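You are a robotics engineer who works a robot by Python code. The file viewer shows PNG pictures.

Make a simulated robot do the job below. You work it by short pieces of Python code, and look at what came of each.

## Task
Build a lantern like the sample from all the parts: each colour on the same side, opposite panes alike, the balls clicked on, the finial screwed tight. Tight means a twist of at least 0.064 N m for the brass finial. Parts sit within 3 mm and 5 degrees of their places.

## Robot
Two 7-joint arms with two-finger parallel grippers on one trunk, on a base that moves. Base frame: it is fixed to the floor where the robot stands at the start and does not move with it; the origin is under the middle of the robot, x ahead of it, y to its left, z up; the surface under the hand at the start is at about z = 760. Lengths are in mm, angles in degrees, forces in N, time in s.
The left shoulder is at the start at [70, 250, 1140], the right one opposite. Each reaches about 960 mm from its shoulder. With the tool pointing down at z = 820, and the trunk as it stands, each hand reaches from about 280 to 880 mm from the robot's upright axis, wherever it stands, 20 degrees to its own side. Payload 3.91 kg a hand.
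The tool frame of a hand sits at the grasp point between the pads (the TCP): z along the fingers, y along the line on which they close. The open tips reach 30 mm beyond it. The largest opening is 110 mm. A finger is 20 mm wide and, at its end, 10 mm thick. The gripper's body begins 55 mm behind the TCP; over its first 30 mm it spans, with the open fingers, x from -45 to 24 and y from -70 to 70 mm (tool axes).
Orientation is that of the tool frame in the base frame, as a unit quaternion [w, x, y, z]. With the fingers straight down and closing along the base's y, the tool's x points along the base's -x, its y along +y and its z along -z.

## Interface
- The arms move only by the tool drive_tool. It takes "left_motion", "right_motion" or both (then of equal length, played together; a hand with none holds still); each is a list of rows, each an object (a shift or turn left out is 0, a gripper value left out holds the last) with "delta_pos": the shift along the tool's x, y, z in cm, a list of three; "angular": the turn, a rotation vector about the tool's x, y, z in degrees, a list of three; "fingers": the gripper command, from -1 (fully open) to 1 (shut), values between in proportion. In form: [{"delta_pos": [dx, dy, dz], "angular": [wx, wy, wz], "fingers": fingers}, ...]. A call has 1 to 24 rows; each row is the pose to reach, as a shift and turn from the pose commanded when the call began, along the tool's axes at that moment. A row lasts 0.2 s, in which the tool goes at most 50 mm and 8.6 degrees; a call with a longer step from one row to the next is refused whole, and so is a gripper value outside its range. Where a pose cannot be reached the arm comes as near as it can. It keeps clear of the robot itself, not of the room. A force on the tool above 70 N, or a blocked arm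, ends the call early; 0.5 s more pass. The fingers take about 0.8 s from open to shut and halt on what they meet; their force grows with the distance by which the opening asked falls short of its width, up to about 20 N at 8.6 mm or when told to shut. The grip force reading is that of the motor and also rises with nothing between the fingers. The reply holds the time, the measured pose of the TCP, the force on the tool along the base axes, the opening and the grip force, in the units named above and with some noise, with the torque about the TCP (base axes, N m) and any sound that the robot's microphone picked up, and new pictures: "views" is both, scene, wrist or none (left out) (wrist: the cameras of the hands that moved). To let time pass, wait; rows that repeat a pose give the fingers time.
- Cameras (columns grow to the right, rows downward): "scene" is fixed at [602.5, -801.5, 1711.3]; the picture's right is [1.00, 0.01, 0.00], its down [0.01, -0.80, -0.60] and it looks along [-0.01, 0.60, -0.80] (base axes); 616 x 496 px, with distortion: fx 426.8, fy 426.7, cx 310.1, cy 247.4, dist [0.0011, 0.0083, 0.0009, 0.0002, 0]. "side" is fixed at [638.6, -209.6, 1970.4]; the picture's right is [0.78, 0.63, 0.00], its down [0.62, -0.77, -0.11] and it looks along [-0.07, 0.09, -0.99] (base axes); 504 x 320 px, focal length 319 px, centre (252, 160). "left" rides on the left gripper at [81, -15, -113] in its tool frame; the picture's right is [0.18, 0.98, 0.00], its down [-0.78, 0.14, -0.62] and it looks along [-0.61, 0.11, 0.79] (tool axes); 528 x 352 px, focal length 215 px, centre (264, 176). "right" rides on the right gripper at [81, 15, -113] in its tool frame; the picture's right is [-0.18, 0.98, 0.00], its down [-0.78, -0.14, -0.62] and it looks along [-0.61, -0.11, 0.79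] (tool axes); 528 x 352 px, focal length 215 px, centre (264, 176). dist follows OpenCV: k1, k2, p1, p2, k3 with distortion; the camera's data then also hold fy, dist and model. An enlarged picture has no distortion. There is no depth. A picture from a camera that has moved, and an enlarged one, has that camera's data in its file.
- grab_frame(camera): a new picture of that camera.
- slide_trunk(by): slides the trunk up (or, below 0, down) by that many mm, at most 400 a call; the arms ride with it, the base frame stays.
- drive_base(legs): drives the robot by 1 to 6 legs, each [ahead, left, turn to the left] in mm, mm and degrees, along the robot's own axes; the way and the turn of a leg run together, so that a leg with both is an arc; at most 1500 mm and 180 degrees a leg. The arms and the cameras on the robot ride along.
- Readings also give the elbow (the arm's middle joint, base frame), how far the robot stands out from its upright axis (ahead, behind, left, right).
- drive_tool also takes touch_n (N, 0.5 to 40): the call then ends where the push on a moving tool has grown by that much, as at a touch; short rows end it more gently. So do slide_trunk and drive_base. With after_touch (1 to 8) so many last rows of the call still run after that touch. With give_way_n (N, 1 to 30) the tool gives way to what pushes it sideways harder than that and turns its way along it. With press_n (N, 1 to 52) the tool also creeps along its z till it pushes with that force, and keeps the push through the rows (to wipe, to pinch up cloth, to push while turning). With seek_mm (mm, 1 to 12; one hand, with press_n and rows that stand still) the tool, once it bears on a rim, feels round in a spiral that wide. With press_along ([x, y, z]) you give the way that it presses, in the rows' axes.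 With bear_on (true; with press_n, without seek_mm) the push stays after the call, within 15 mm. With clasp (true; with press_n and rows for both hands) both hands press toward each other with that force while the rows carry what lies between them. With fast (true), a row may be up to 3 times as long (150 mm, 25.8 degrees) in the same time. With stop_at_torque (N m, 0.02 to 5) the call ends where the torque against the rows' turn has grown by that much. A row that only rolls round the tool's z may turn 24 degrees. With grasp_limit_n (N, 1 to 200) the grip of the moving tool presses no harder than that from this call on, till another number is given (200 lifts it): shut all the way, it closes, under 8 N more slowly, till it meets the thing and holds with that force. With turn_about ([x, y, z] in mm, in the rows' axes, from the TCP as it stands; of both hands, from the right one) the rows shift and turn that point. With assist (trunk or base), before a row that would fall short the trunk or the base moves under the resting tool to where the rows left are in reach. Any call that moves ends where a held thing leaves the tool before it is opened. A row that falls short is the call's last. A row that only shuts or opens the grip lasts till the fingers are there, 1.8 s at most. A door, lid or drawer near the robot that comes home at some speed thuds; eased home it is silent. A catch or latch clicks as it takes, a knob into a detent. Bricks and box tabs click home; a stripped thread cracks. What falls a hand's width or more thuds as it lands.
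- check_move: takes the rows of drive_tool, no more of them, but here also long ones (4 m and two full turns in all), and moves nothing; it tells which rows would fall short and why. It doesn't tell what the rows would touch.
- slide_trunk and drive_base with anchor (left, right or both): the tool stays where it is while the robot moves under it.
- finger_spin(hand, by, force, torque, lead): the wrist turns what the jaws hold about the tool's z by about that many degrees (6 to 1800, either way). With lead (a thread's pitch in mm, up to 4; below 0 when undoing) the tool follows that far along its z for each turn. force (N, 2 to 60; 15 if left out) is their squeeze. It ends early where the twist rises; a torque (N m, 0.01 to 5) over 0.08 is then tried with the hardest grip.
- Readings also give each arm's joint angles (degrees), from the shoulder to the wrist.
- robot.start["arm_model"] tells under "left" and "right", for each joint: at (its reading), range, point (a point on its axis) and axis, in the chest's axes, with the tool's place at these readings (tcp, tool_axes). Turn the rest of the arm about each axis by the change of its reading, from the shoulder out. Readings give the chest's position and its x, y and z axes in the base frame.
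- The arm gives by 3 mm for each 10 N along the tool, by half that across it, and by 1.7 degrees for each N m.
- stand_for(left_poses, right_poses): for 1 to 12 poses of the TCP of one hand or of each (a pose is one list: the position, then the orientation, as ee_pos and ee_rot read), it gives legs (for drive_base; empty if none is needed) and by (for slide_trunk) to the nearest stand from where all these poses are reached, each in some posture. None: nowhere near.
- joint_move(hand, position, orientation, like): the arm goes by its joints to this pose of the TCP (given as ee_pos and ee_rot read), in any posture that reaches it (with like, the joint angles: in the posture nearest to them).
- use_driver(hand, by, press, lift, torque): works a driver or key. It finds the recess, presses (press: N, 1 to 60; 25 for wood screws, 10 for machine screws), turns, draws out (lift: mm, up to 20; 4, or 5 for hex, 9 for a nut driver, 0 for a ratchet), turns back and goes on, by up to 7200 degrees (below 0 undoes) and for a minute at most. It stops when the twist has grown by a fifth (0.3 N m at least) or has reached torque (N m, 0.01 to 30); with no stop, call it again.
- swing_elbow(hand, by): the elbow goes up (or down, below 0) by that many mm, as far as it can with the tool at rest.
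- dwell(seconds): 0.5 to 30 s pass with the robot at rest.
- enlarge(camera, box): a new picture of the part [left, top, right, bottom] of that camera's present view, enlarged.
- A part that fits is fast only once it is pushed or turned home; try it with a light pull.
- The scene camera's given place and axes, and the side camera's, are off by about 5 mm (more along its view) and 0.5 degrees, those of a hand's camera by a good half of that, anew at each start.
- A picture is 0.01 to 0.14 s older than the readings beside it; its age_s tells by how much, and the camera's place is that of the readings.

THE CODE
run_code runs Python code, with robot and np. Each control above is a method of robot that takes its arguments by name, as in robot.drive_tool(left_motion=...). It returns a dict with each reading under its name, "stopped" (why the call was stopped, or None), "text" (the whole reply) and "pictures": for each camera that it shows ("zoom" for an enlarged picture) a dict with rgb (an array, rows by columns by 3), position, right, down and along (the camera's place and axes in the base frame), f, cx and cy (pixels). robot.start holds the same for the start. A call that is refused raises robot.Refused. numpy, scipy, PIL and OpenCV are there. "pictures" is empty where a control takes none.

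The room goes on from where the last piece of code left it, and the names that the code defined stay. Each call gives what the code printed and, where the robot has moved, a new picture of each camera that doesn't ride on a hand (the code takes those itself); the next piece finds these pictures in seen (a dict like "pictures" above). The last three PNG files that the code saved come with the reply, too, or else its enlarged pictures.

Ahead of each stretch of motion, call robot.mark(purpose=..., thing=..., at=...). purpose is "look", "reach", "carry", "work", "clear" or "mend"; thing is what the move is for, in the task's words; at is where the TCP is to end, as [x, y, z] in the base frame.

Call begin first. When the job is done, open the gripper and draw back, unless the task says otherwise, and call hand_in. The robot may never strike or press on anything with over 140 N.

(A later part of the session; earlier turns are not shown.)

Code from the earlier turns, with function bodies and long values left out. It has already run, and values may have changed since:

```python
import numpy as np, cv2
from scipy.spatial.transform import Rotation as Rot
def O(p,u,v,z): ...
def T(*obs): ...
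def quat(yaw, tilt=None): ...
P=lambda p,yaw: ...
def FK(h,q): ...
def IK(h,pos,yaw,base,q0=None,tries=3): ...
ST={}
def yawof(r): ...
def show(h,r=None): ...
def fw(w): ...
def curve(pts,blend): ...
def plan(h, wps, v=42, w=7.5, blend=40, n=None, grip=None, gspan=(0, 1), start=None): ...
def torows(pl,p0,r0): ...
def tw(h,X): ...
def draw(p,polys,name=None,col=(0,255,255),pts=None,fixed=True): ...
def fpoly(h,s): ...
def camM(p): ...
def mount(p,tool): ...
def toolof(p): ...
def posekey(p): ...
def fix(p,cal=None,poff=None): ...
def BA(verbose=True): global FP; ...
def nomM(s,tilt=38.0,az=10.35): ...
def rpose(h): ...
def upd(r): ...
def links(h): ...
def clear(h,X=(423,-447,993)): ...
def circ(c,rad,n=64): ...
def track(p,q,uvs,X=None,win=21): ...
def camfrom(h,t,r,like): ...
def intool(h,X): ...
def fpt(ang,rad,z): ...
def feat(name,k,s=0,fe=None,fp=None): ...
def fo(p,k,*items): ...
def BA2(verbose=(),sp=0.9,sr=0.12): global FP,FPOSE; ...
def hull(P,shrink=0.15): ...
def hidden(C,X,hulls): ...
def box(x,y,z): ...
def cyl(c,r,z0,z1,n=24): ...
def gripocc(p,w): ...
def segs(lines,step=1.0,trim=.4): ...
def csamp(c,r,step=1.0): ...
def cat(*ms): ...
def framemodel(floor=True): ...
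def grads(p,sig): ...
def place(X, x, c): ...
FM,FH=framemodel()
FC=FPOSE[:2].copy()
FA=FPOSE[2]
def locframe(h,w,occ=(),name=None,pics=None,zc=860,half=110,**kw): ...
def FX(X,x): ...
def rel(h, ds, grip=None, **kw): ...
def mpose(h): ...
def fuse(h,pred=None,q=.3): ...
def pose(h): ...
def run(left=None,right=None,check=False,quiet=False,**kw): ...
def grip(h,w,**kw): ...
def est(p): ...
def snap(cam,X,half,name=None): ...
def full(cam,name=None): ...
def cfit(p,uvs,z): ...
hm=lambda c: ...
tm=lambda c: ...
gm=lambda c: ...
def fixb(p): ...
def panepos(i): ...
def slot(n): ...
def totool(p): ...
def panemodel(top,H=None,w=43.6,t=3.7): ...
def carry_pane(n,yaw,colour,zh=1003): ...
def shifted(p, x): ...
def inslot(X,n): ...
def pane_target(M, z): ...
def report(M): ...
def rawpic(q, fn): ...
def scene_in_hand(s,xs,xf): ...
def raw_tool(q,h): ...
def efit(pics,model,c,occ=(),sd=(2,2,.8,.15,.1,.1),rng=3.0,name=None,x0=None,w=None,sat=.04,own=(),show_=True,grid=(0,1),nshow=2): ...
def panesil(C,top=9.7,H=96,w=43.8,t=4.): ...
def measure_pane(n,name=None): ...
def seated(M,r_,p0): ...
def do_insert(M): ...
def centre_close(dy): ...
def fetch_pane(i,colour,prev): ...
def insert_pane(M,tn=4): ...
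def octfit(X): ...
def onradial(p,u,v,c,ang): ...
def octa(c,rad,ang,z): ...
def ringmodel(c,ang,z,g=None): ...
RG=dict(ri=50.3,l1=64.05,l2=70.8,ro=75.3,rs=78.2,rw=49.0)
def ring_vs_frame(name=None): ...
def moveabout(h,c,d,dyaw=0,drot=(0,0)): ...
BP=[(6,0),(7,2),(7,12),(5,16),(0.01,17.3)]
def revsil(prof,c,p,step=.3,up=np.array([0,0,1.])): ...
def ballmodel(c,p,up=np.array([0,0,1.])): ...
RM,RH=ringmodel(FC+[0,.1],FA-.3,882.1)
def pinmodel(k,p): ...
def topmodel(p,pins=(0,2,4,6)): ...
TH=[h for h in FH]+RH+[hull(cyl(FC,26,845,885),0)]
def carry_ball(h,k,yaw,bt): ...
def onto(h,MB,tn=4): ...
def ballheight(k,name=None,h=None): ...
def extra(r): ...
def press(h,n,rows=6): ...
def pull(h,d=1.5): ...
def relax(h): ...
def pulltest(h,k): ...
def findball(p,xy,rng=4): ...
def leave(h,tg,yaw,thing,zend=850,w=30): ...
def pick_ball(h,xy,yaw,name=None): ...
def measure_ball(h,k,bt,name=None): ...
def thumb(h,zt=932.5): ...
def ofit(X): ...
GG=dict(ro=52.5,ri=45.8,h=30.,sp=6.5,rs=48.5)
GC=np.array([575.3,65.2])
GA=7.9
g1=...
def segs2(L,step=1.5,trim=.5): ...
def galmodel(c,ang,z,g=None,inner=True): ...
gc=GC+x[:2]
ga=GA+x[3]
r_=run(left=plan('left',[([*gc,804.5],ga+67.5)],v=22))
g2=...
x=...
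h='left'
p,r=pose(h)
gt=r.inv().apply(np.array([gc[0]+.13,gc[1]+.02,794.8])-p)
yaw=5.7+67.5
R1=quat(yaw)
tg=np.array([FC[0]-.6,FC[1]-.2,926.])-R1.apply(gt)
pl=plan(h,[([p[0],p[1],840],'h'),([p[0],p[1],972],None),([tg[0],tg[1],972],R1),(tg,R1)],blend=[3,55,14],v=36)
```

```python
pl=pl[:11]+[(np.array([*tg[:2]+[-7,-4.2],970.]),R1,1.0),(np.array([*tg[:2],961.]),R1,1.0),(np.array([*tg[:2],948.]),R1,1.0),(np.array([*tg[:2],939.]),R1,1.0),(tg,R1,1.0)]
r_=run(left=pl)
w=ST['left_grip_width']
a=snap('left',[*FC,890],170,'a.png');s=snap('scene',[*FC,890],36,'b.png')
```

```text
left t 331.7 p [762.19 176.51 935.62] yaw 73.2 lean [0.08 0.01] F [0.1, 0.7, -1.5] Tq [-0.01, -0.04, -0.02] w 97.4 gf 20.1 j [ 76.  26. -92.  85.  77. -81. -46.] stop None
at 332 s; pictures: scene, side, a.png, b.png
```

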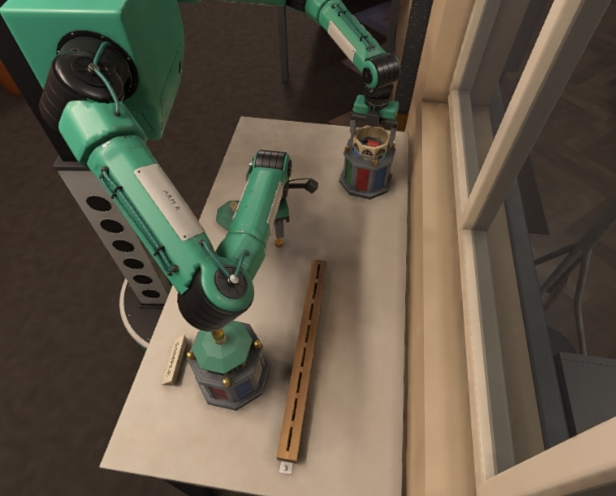

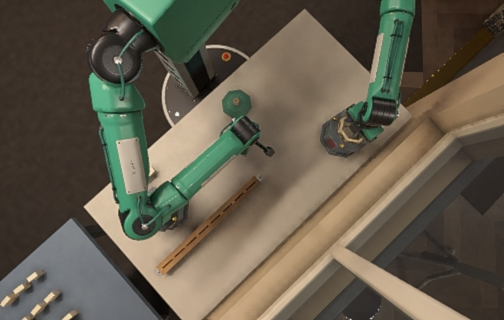

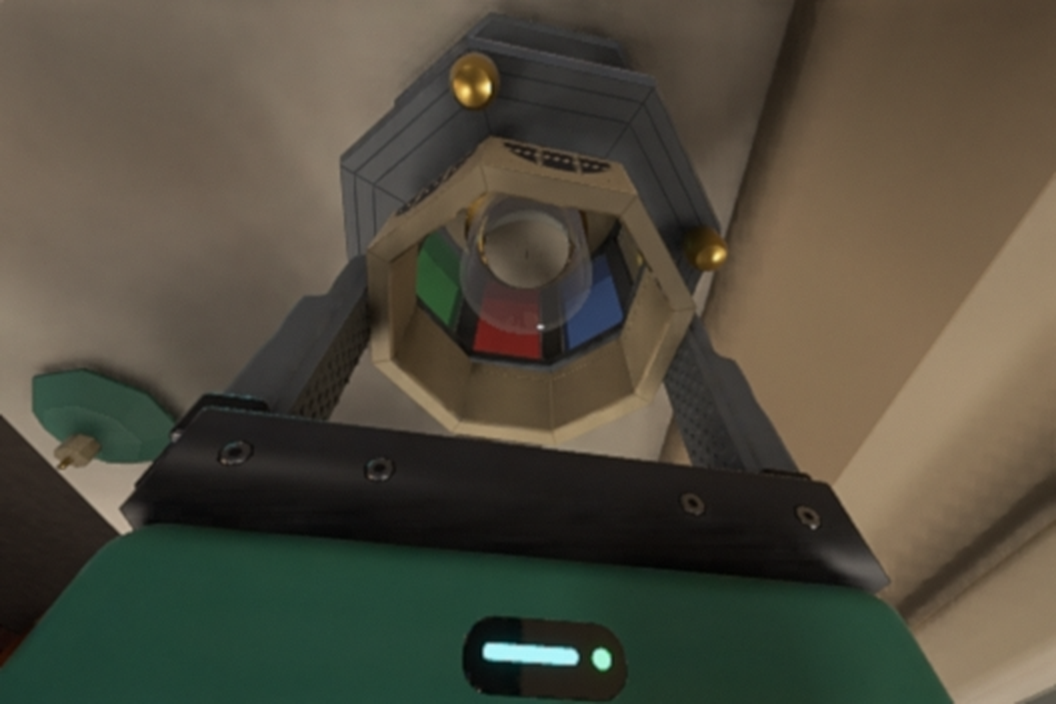

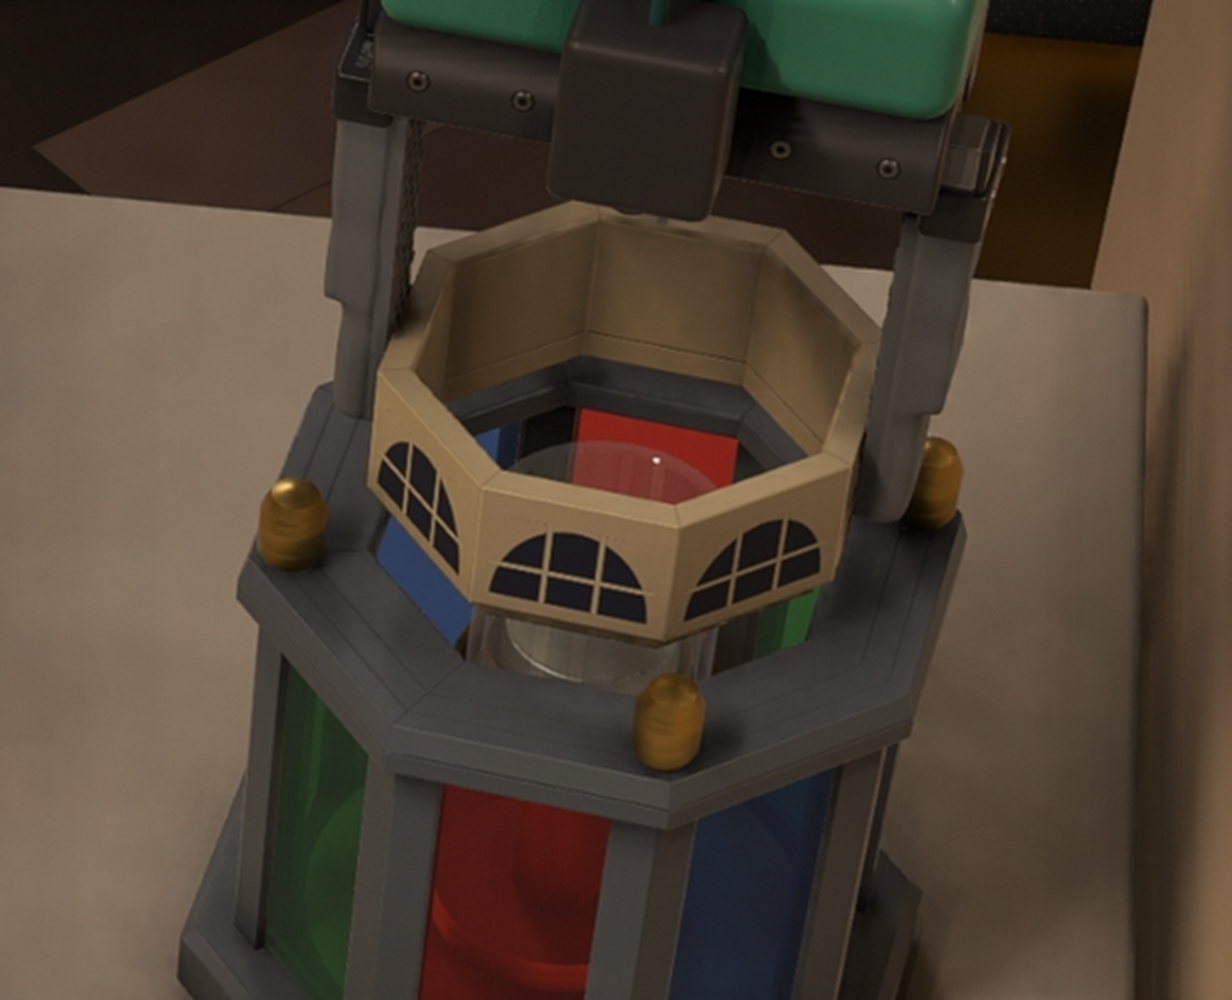

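```python
def ballocc(): return [hull(cyl(feat('tip',j),7.6,882,901),0) for j in (0,2,4,6)]
def ballsm(p): return cat(*[revsil(BP,np.array([*feat('tip',j)[:2],882.1+g_]),p,step=1.0) for j,g_ in((0,.2),(2,.8),(4,.8),(6,0))])
h='left';t,r=pose(h);c=t+r.apply(gt);ang=yawof(r)-67.5
a=snap(h,[FC[0],FC[1]+15,890],115)
Mg,Hg=galmodel(c[:2],ang,c[2]);_,Hg2=galmodel(c[:2],ang,c[2],dict(GG,ro=54.5,ri=45,rs=50))
go=gripocc(a,w)
xf=efit([a],cat(FM,RM),[*FC,876],occ=Hg2+ballocc(),own=TH,w=w,name='a.png')
xs=efit([s],cat(FM,RM),[*FC,876],own=TH,occ=Hg2+ballocc()+go,sd=(2,2,0,.3,0,0),rng=1.5)
sh=scene_in_hand(s,xs,xf)
x1=efit([a],Mg,c,own=Hg,w=w,sd=(1,1,1,.5,.3,.3),rng=1.2)
vis=~hidden(sh['position'],Mg[0],go);res=[]
ray_=a['position']-c;ray_/=np.linalg.norm(ray_)
for s_ in(-2,-1,0,1,2):
    x0=x1.copy();x0[:3]+=ray_*s_
    x=efit([a,sh],[Mg,(Mg[0][vis],Mg[1][vis])],c,own=Hg,w=w,sd=(1,1,1.5,.5,.3,.3),rng=0,x0=x0,show_=False);res.append((efit.score,x));print(s_,'%.3f'%efit.score,x)
x=max(res,key=lambda a:a[0])[1]
x=efit([a,sh],[Mg,(Mg[0][vis],Mg[1][vis])],c,own=Hg,w=w,sd=(1,1,1.5,.5,.3,.3),rng=0,x0=x,name='b.png')
ringc=FX([*FC,882.1],xf);print('gallery top - ring top',c+x[:3]-ringc,'angle',ang+x[3]-(FA-180+xf[3]))
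print('ring model centre offset',RM[0][:,:2].mean(0)-FC, RG)
```

```text
efit [-1.12 -0.26 -0.85  0.04  0.06  0.06] score 0.694 n [865]
efit [-0.42 -0.38  0.   -0.04  0.    0.  ] score 0.618 n [1264]
efit [ 0.34  0.16 -0.96 -0.4   0.3  -0.15] score 0.667 n [583]
-2 0.507 [ 0.58 -0.77 -3.43 -0.42  0.45 -0.23]
-1 0.674 [ 0.5   0.57  0.46 -0.42  0.11 -0.29]
0 0.674 [ 0.5   0.61  0.58 -0.49  0.08 -0.18]
1 0.675 [ 0.5   0.59  0.55 -0.42  0.06 -0.26]
2 0.674 [ 0.51  0.61  0.59 -0.49  0.08 -0.19]
efit [ 0.5   0.59  0.55 -0.41  0.03 -0.28] score 0.675 n [586, 532]
gallery top - ring top [ 1.12  0.88 45.51] angle -0.5359297140090282
ring model centre offset [-0.   0.1] {'ri': 50.3, 'l1': 64.05, 'l2': 70.8, 'ro': 75.3, 'rs': 78.2, 'rw': 49.0}
at 332 s; pictures: a.png, b.png
```

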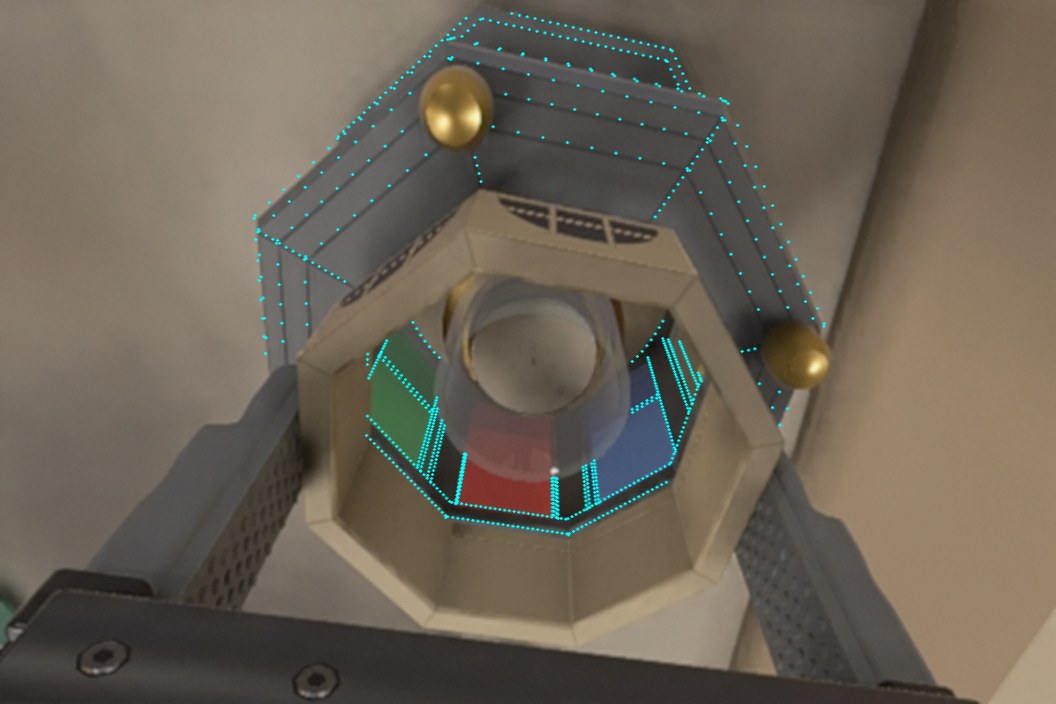

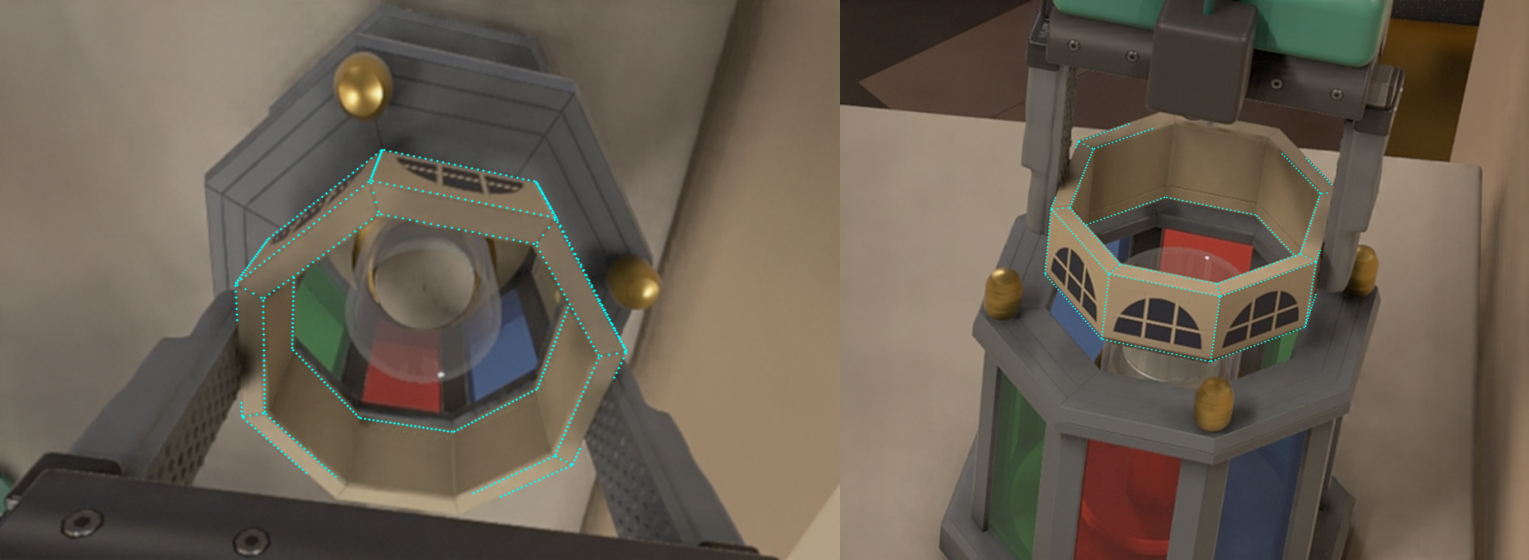

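```python
d=c+x[:3]-ringc;p0,r=pose(h)
pa,ra=moveabout(h,c,[-d[0],-d[1],-3],.5)
robot.mark(purpose='carry',thing='gallery',at=[pa[0],pa[1],p0[2]-15.5])
r_=run(left=[(pa,ra,1.0)]+plan(h,[(pa-[0,0,15],ra)],v=3.5,start=(pa,ra)),touch_n=4)
print('travel',pose(h)[0]-p0)
s=snap('scene',[*FC,890],30,'a.png')
```

```text
left t 334.0 p [760.7  175.33 921.02] yaw 73.8 lean [ 0.   -0.02] F [-0.1, -0.1, 0.7] Tq [0.0, 0.08, 0.02] w 97.4 gf 20.1 j [ 74.  25. -92.  84.  76. -80. -46.] stop stopped in row 8 (left hand): the force on the tool changed by as much as was asked; the commanded pose now lies on the row's line, as far along as the tool got
["stopped in row 8 (left hand): the force on the tool changed by as much as was asked; the commanded pose now lies on the row's line, as far along as the tool got"]
travel [ -1.48  -1.18 -14.61]
at 334 s; pictures: scene, side, a.png
```

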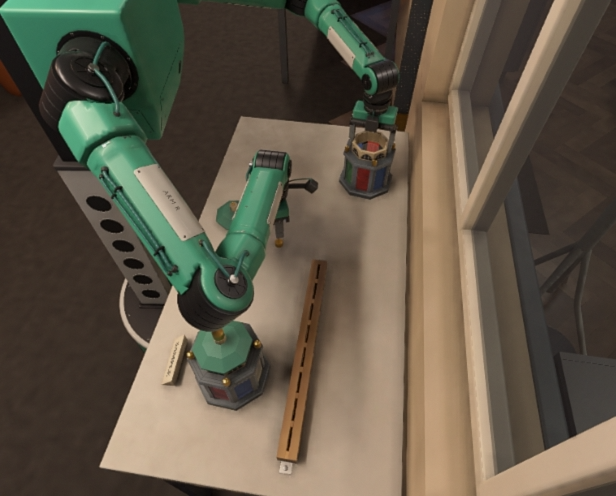

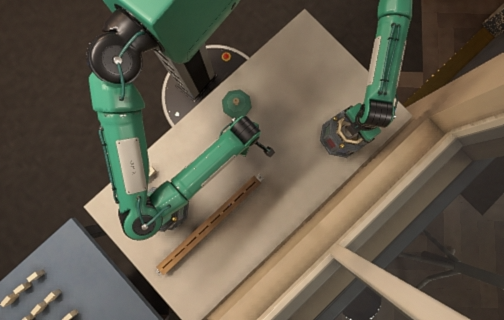

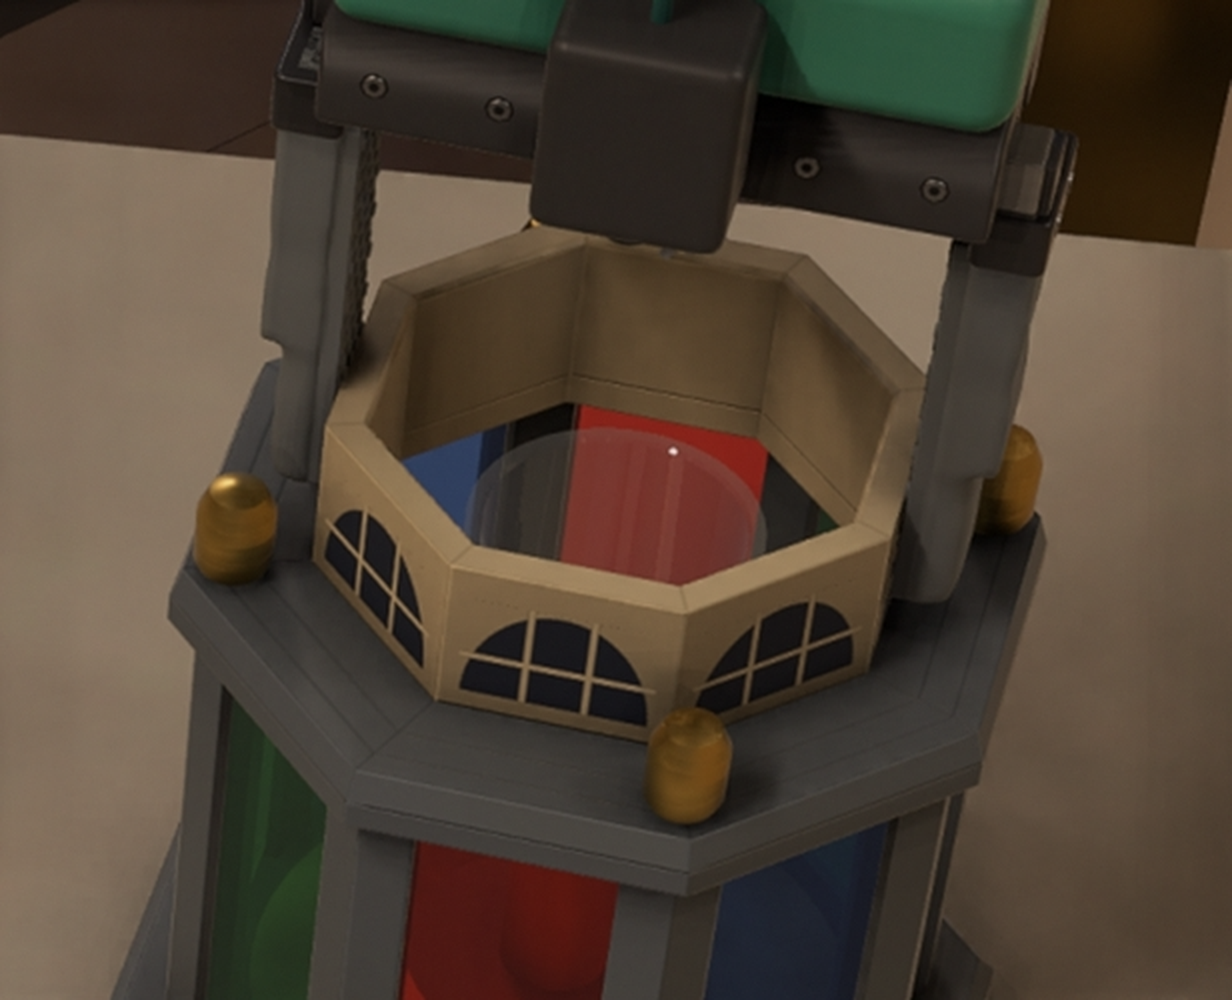

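```python
def galcheck(h=None,extra_occ=(),name='a.png',inner=True):
    s=snap('scene',[*FC,885],34)
    Mg,Hg=galmodel(FC,FA,912.1,inner=inner);_,Hg2=galmodel(FC,FA,912.1,dict(GG,ro=54.5,ri=45,rs=50))
    go=gripocc(est(dict(robot.start['pictures'][h],cam=h)),ST[h+'_grip_width']+1.5) if h else []
    go=go+list(extra_occ)
    xs=efit([s],cat(FM,RM),[*FC,876],own=TH,occ=Hg2+ballocc()+go,sd=(2,2,0,.3,0,0),rng=1.5)
    sh=shifted(s,xs);sh=rawpic(sh,(Rot.identity(),np.zeros(3)))
    x=efit([sh],Mg,[*FC,912.1],own=Hg,occ=ballocc()+go,sd=(.6,0,1.5,.5,.5,.5),rng=0,name=name);print('gallery vs nominal',x);return xs,x
xs,x=galcheck('left')
```

```text
efit [-0.45 -0.45  0.   -0.05  0.    0.  ] score 0.618 n [1030]
efit [ 0.03  0.   -0.65  0.09 -0.28 -0.  ] score 0.737 n [511]
gallery vs nominal [ 0.03  0.   -0.65  0.09 -0.28 -0.  ]
at 334 s; pictures: a.png
```

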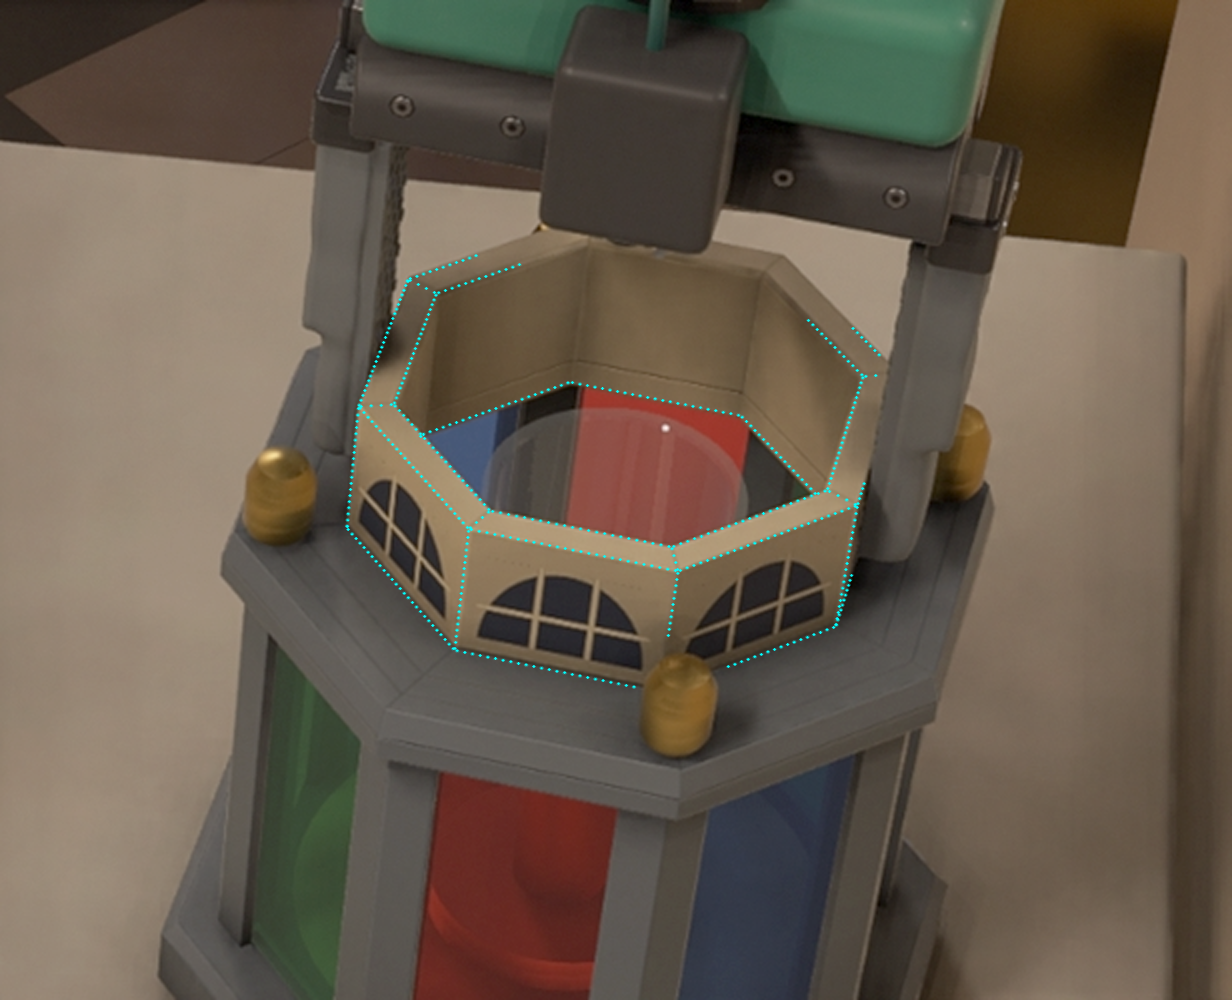

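```python
r1=snap('left',[374,21,785],36,'a.png')
r2=snap('side',[374,21,780],22,'b.png')
r3=snap('right',[374,21,785],40,'c.png')
```

```text
at 334 s; pictures: a.png, b.png, c.png
```

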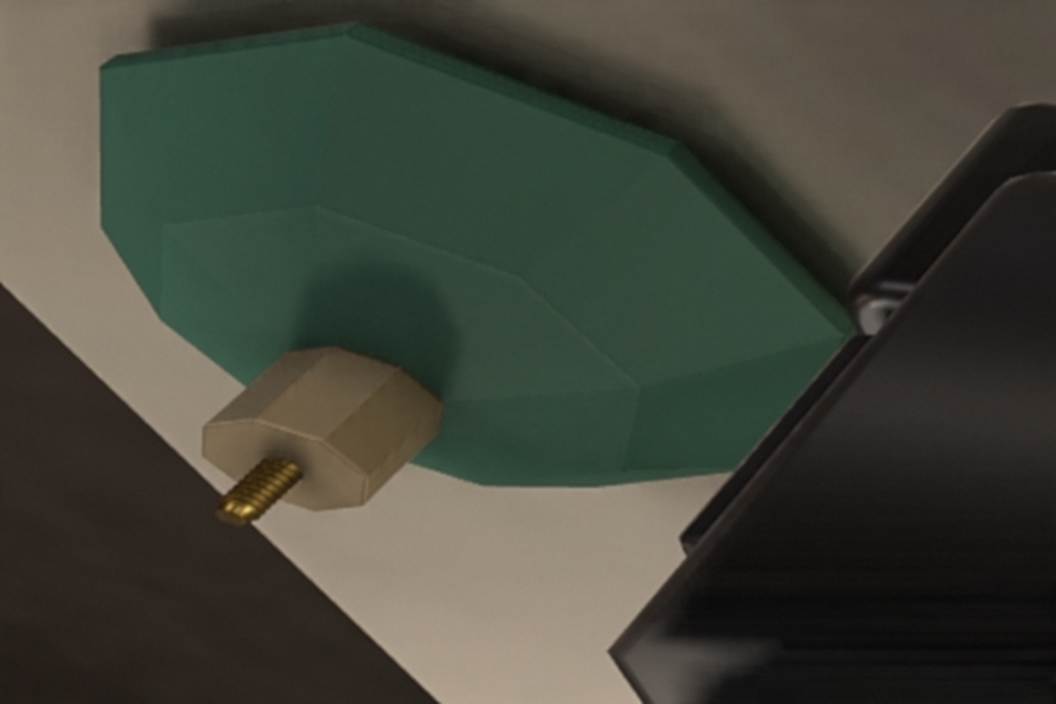

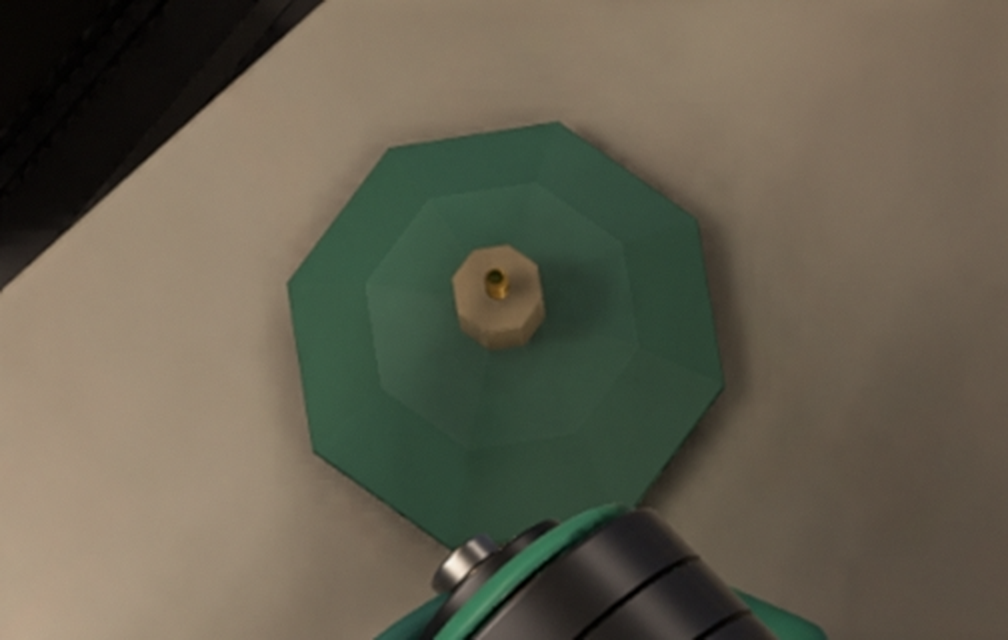

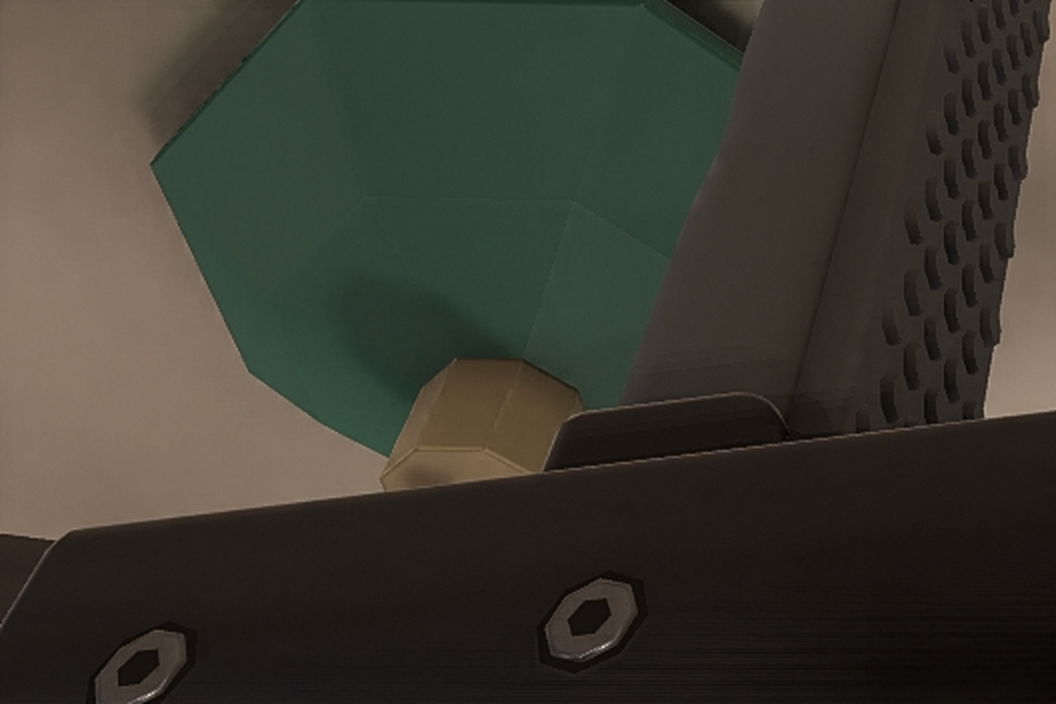

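```python
print('stud tip',T((r1,232,517),(r2,495,277)))
ev=[(388,149),(560,122),(698,219),(724,386),(314,452),(288,286)]
Xe=np.array([O(r2,u,v,768) for u,v in ev]);print('side eave',ofit(Xe))
for z in(765,768,771):
    X1=np.array([O(r1,u,v,z) for u,v in[(101,69),(347,36),(671,156),(845,339),(101,225)]]);print(z,'left eave',ofit(X1))
from scipy.optimize import least_squares
grp={'eave':[(101,69),(347,36),(671,156),(845,339),(101,225)],'eb':[(117,56),(360,23),(683,144)],'mid':[(163,228),(317,207),(521,277),(637,385),(627,468),(161,320)],'nb':[(289,351),(332,347),(401,368),(442,404),(438,432)],'nt':[(203,427),(254,419),(324,439),(366,477),(363,504),(317,509),(204,457)]}
X1=np.array([O(r1,u,v,768) for u,v in grp['eave']]);q0=ofit(X1)[0]
for n,uv in grp.items():
    best=None
    for z in np.arange(760,830,.1):
        X=np.array([O(r1,u,v,z) for u,v in uv]);d=X[:,:2]-q0[:2];a_=np.degrees(np.arctan2(d[:,1],d[:,0]));an=np.radians(q0[3]+45*np.round((a_-q0[3])/45));e=np.stack([np.cos(an),np.sin(an)],1);rr=(d*e).sum(1).mean();err=np.sqrt(((d-rr*e)**2).sum(1).mean())
        if best is None or err<best[0]: best=(err,z,rr)
    print(n,np.round(best,2))
zs=np.arange(800,850,.1);e=[np.linalg.norm(O(r1,232,517,z)[:2]-q0[:2]) for z in zs];print('stud z',zs[np.argmin(e)],min(e))
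```

```text
stud tip (array([373.14,  21.19, 820.07]), array([0.06, 0.06]))
side eave (array([373.4 ,  21.3 ,  59.48, -19.12]), np.float64(0.36826141986114536))
765 left eave (array([366.  ,  17.  ,  60.1 , -19.77]), np.float64(0.5438175028444405))
768 left eave (array([370.63,  19.72,  59.42, -19.77]), np.float64(0.5376251229616571))
771 left eave (array([375.25,  22.44,  58.74,  25.23]), np.float64(0.5314327460223822))
eave [  0.51 768.    59.42]
eb [  0.41 765.2   59.82]
mid [  1.01 784.6   36.65]
nb [  0.42 793.2   11.82]
nt [  0.56 808.6   11.89]
stud z 818.7000000000043 0.09455934787188343
at 334 s; pictures: none, as the robot has not moved
```

```python
RF=dict(re=59.45,th=3.,rm=36.6,zm=16.6,rn=11.85,zn=25.2,zt=40.6,zs=50.7)
def roofmodel(c,ang,z,g=None,neck=True):
    # z: top of the eave
    g=g or RF;L=[]
    rings=[(g['re'],0),(g['re'],-g['th']),(g['rm'],g['zm'])]+([(g['rn'],g['zn']),(g['rn'],g['zt'])] if neck else [])
    for rad,dz in rings:
        P_=octa(c,rad,ang,z+dz);L+=list(zip(P_[:-1],P_[1:]))
    if neck: L+=list(zip(octa(c,g['rn'],ang,z+g['zn'])[:8],octa(c,g['rn'],ang,z+g['zt'])[:8]))
    H=[hull([q for rad,dz in((g['re'],0),(g['re'],-g['th']),(g['rm'],g['zm']),(g['rn'],g['zn'])) for q in octa(c,rad,ang,z+dz)[:8]],.2),hull([q for dz in(g['zn']-1,g['zt']) for q in octa(c,g['rn'],ang,z+dz)[:8]],.2)]
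    return segs2(L,1.2),H
RC=np.array([373.3,21.2]);RA=25.6
h='left';p,r=pose(h)
robot.mark(purpose='clear',thing='gallery',at=[p[0],p[1],960])
r_=run(left=[(p,r,-1.0)]*2)
robot.mark(purpose='reach',thing='roof',at=[*RC,826]);p,r=pose(h)
pl=plan(h,[([p[0],p[1],948],'h'),([p[0],p[1],975],None),([440,115,960],None),([*RC,925],None),([*RC,878],RA+112.5)],blend=[2,22,90,35],grip=42,v=40,gspan=(.3,.8))
for q in pl: print(np.round(q[0]),round(yawof(q[1])),round(q[2],2))
c_=run(left=pl,check=True)
```

```text
left t 334.8 p [760.73 175.14 921.04] yaw 73.8 lean [-0.01 -0.01] F [-0.4, -0.1, -0.5] Tq [-0.02, -0.01, 0.01] w 109.7 gf 0.0 j [ 74.  25. -92.  84.  76. -80. -46.] stop None
[761. 175. 930.] 74 -1.0
[761. 175. 959.] 75 -1.0
[734. 170. 974.] 80 -1.0
[697. 163. 972.] 85 -1.0
[660. 156. 970.] 90 -0.97
[623. 149. 969.] 95 -0.81
[586. 142. 967.] 99 -0.66
[550. 136. 965.] 104 -0.51
[513. 128. 963.] 109 -0.35
[477. 118. 960.] 114 -0.2
[444. 102. 955.] 119 -0.04
[415.  79. 946.] 124 0.11
[394.  50. 936.] 128 0.24
[377.  26. 915.] 133 0.24
[373.  21. 887.] 137 0.24
[373.  21. 878.] 138 0.24
16 rows: every row is in reach
at 335 s; pictures: scene, side
```

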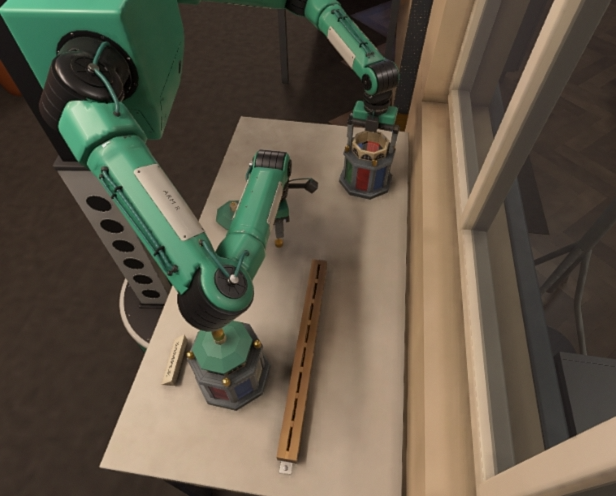

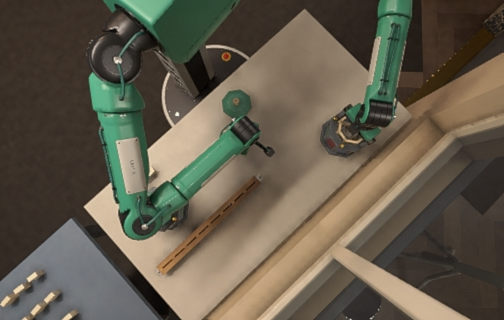

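```python
pl=[(p+[0,0,8],r,-1.0),(p+[0,0,27],r,-1.0),(p+[-4,-1,46],pl[1][1],-1.0)]+pl[2:]
r_=run(left=pl)
if not r_['stopped']:
    q1=snap('left',[*RC,785],95,'b.png');M_,H_=roofmodel(RC,RA,769.5)
    x=efit([q1],M_,[*RC,769.5],own=H_,w=ST['left_grip_width'],sd=(2,2,1.5,1,.1,.1),name='a.png')
```

```text
left t 338.8 p [372.68  20.78 878.13] yaw 138.2 lean [-0.   -0.01] F [-0.1, 0.7, -0.6] Tq [-0.05, -0.01, -0.01] w 41.6 gf 0.2 j [  53.    7. -102.  122.   50.  -97.   74.] stop None
efit [-0.53  0.46 -0.44  0.13 -0.   -0.01] score 0.678 n [698]
at 339 s; pictures: scene, side, b.png, a.png
```

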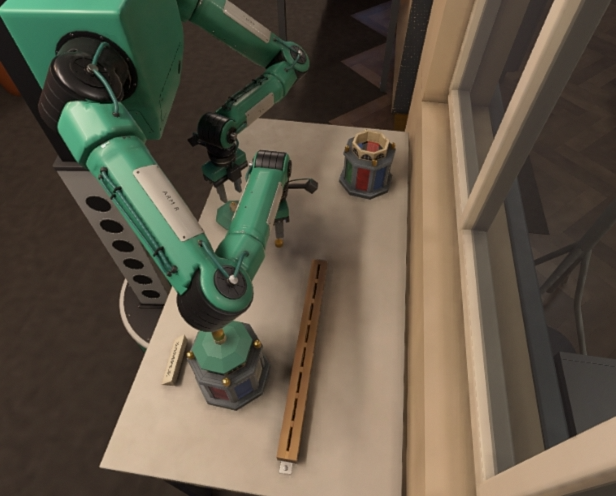

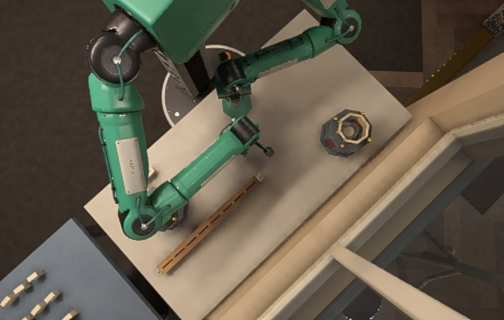

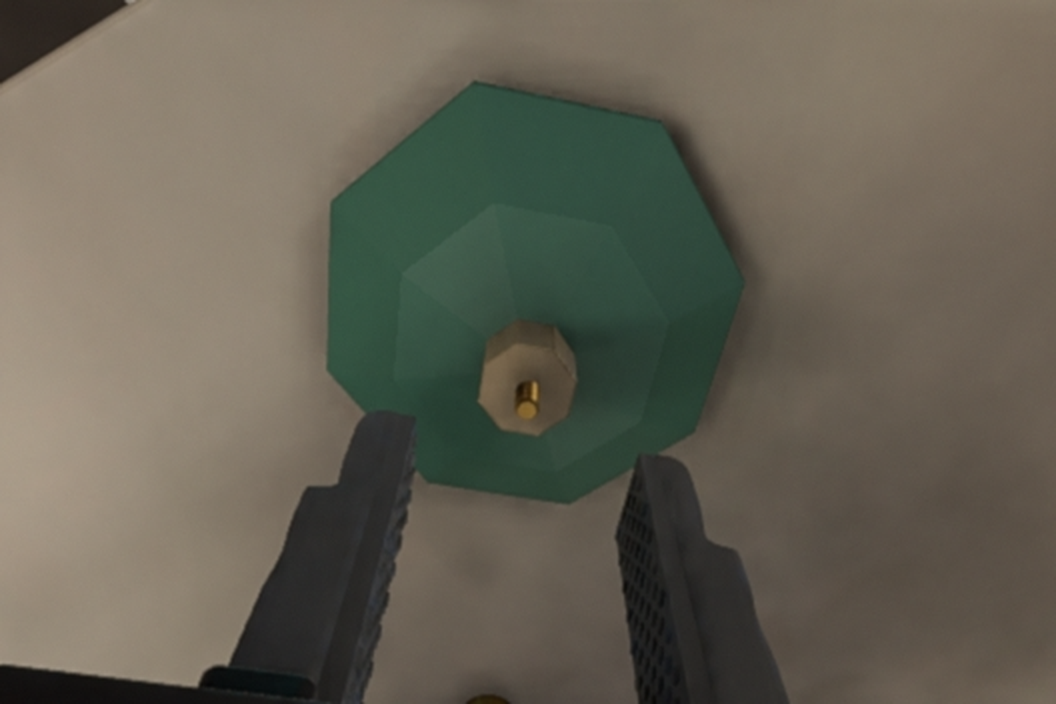

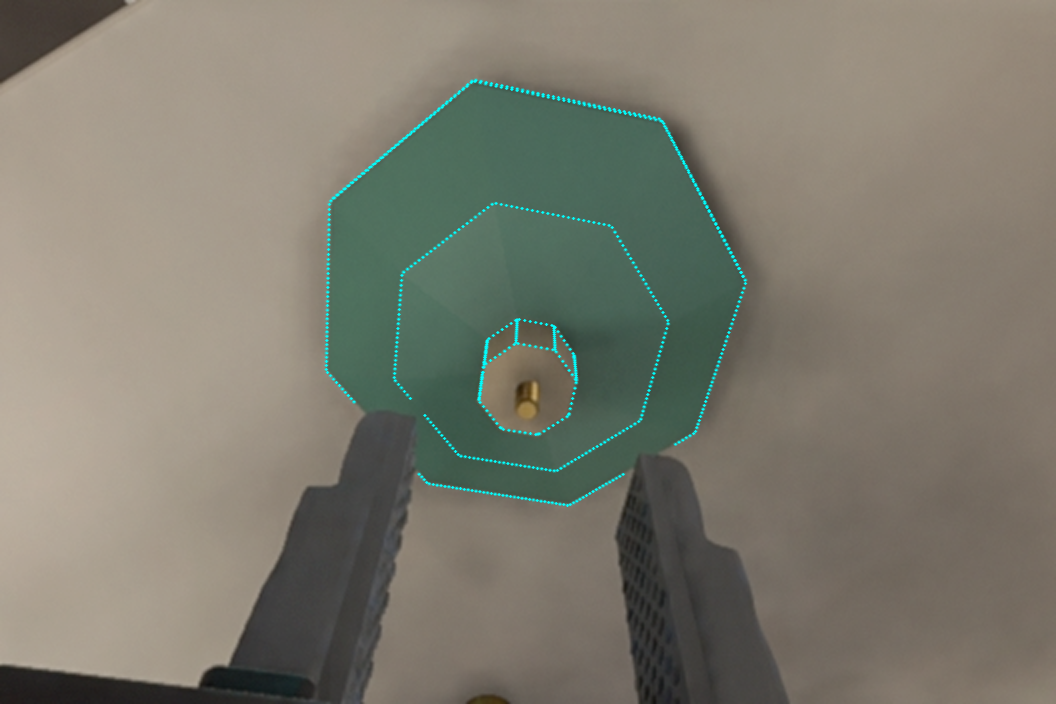

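```python
rc=RC+x[:2];ra_=RA+x[3];rz=769.5+x[2]
robot.mark(purpose='reach',thing='roof',at=[*rc,826.5])
r_=run(left=plan('left',[([*rc,826.5],ra_+112.5)],v=22,grip=34))
if not r_['stopped']:
    grip('left',0)
    q2=snap('left',[*rc,785],125,'b.png');M_,H_=roofmodel(rc,ra_,rz)
    x=efit([q2],M_,[*rc,rz],own=H_,w=ST['left_grip_width'],sd=(2,2,1.5,1,.3,.3),name='a.png')
    p,r=pose('left');rt=r.inv().apply(np.array([*rc,rz])+x[:3]-p);print(rt,ra_+x[3]-yawof(r))
```

```text
left t 340.5 p [372.96  22.15 826.43] yaw 138.2 lean [0.04 0.02] F [0.6, 0.3, -0.1] Tq [0.01, -0.03, -0.02] w 33.8 gf 0.0 j [  50.    8. -105.  117.   45.  -92.   72.] stop None
left t 341.1 p [373.24  22.3  826.6 ] yaw 138.1 lean [0.03 0.06] F [-1.3, 0.8, 1.5] Tq [-0.03, -0.05, -0.02] w 21.5 gf 20.4 j [  50.    8. -105.  117.   45.  -92.   71.] stop None
efit [ 0.78  0.31 -0.01  0.22  0.03  0.07] score 0.687 n [560]
[-0.47 -0.1  57.56] -112.17238344008084
at 341 s; pictures: scene, side, b.png, a.png
```

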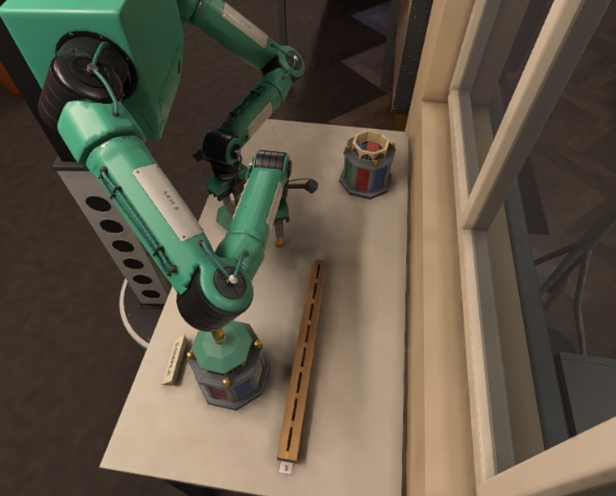

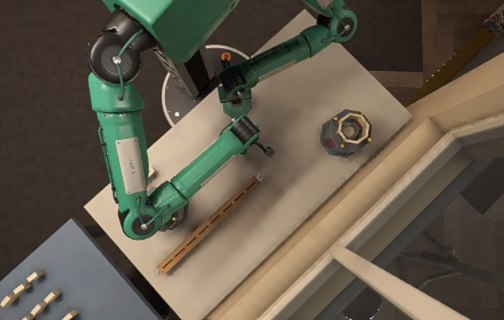

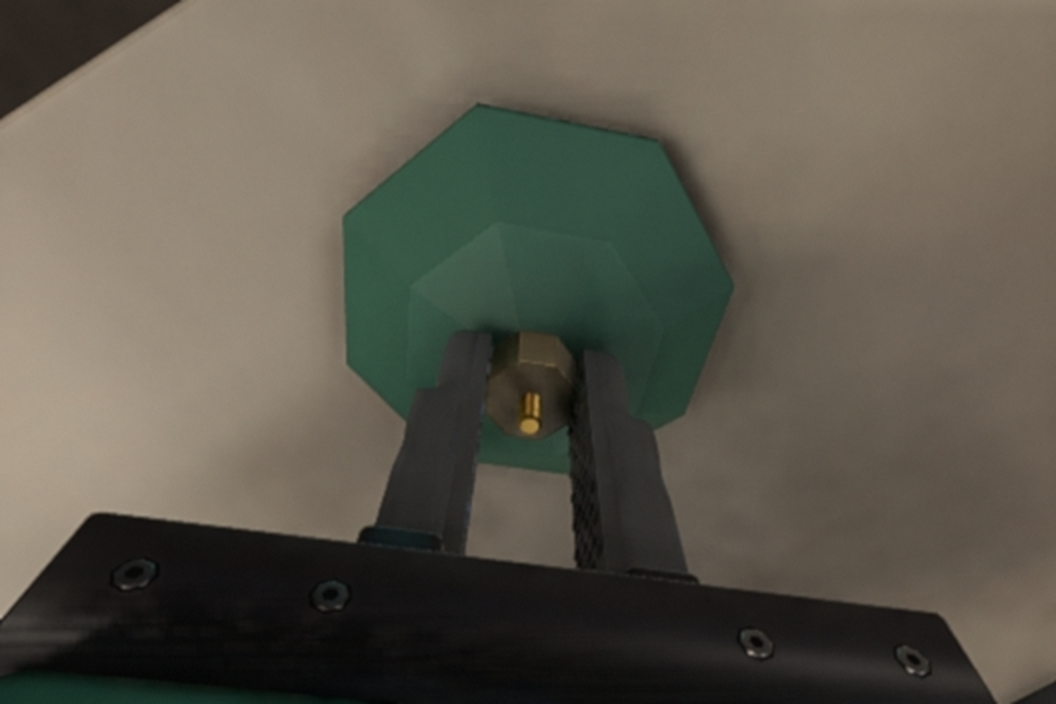

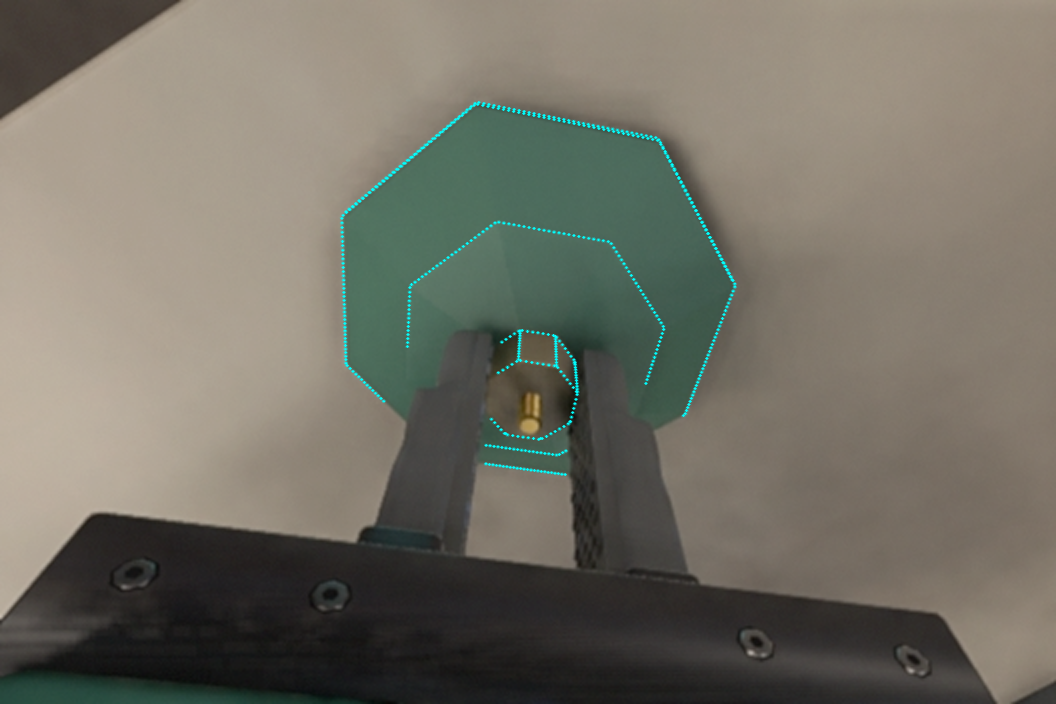

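```python
h='left';p,r=pose(h);yaw=5.8+112.3;R1=quat(yaw);tg=np.array([FC[0]-1.2,FC[1]-.6,930.])-R1.apply(rt)
robot.mark(purpose='carry',thing='roof',at=[tg[0],tg[1],972.5])
pl=plan(h,[([p[0],p[1],850],'h'),([p[0],p[1],890],None),([450,112,985],None),([tg[0],tg[1],1022],R1),(tg,R1)],blend=[3,35,90,22],v=36)
for q in pl: print(np.round(q[0]),round(yawof(q[1])),round(float(np.linalg.norm(q[0][:2]-FC))))
c_=run(left=pl,check=True)
if 'every row' in c_['text']:
    r_=run(left=pl)
    a=snap(h,[FC[0]-8,FC[1]+15,900],110,'a.png');s=snap('scene',[*FC,900],36,'b.png')
```

```text
[373.  22. 835.] 138 419
[373.  22. 861.] 138 419
[379.  29. 893.] 136 411
[395.  48. 917.] 135 390
[412.  68. 938.] 134 367
[433.  87. 958.] 132 342
[458. 103. 974.] 131 313
[488. 116. 985.] 129 282
[519. 126. 993.] 128 248
[553. 133. 997.] 127 214
[ 586.  140. 1001.] 125 180
[ 619.  147. 1005.] 124 146
[ 652.  154. 1009.] 122 112
[ 686.  161. 1013.] 121 78
[ 719.  168. 1017.] 120 44
[ 752.  175. 1018.] 118 11
[761. 177. 996.] 118 1
[761. 177. 988.] 118 1
18 rows: every row is in reach
left t 345.1 p [761.27 176.87 986.93] yaw 118.2 lean [ 0.1  -0.02] F [-0.2, 0.7, -2.0] Tq [0.01, -0.01, -0.01] w 21.5 gf 20.3 j [ 75.  26. -83.  88.  76. -89.  -1.] stop None
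at 345 s; pictures: scene, side, a.png, b.png
```

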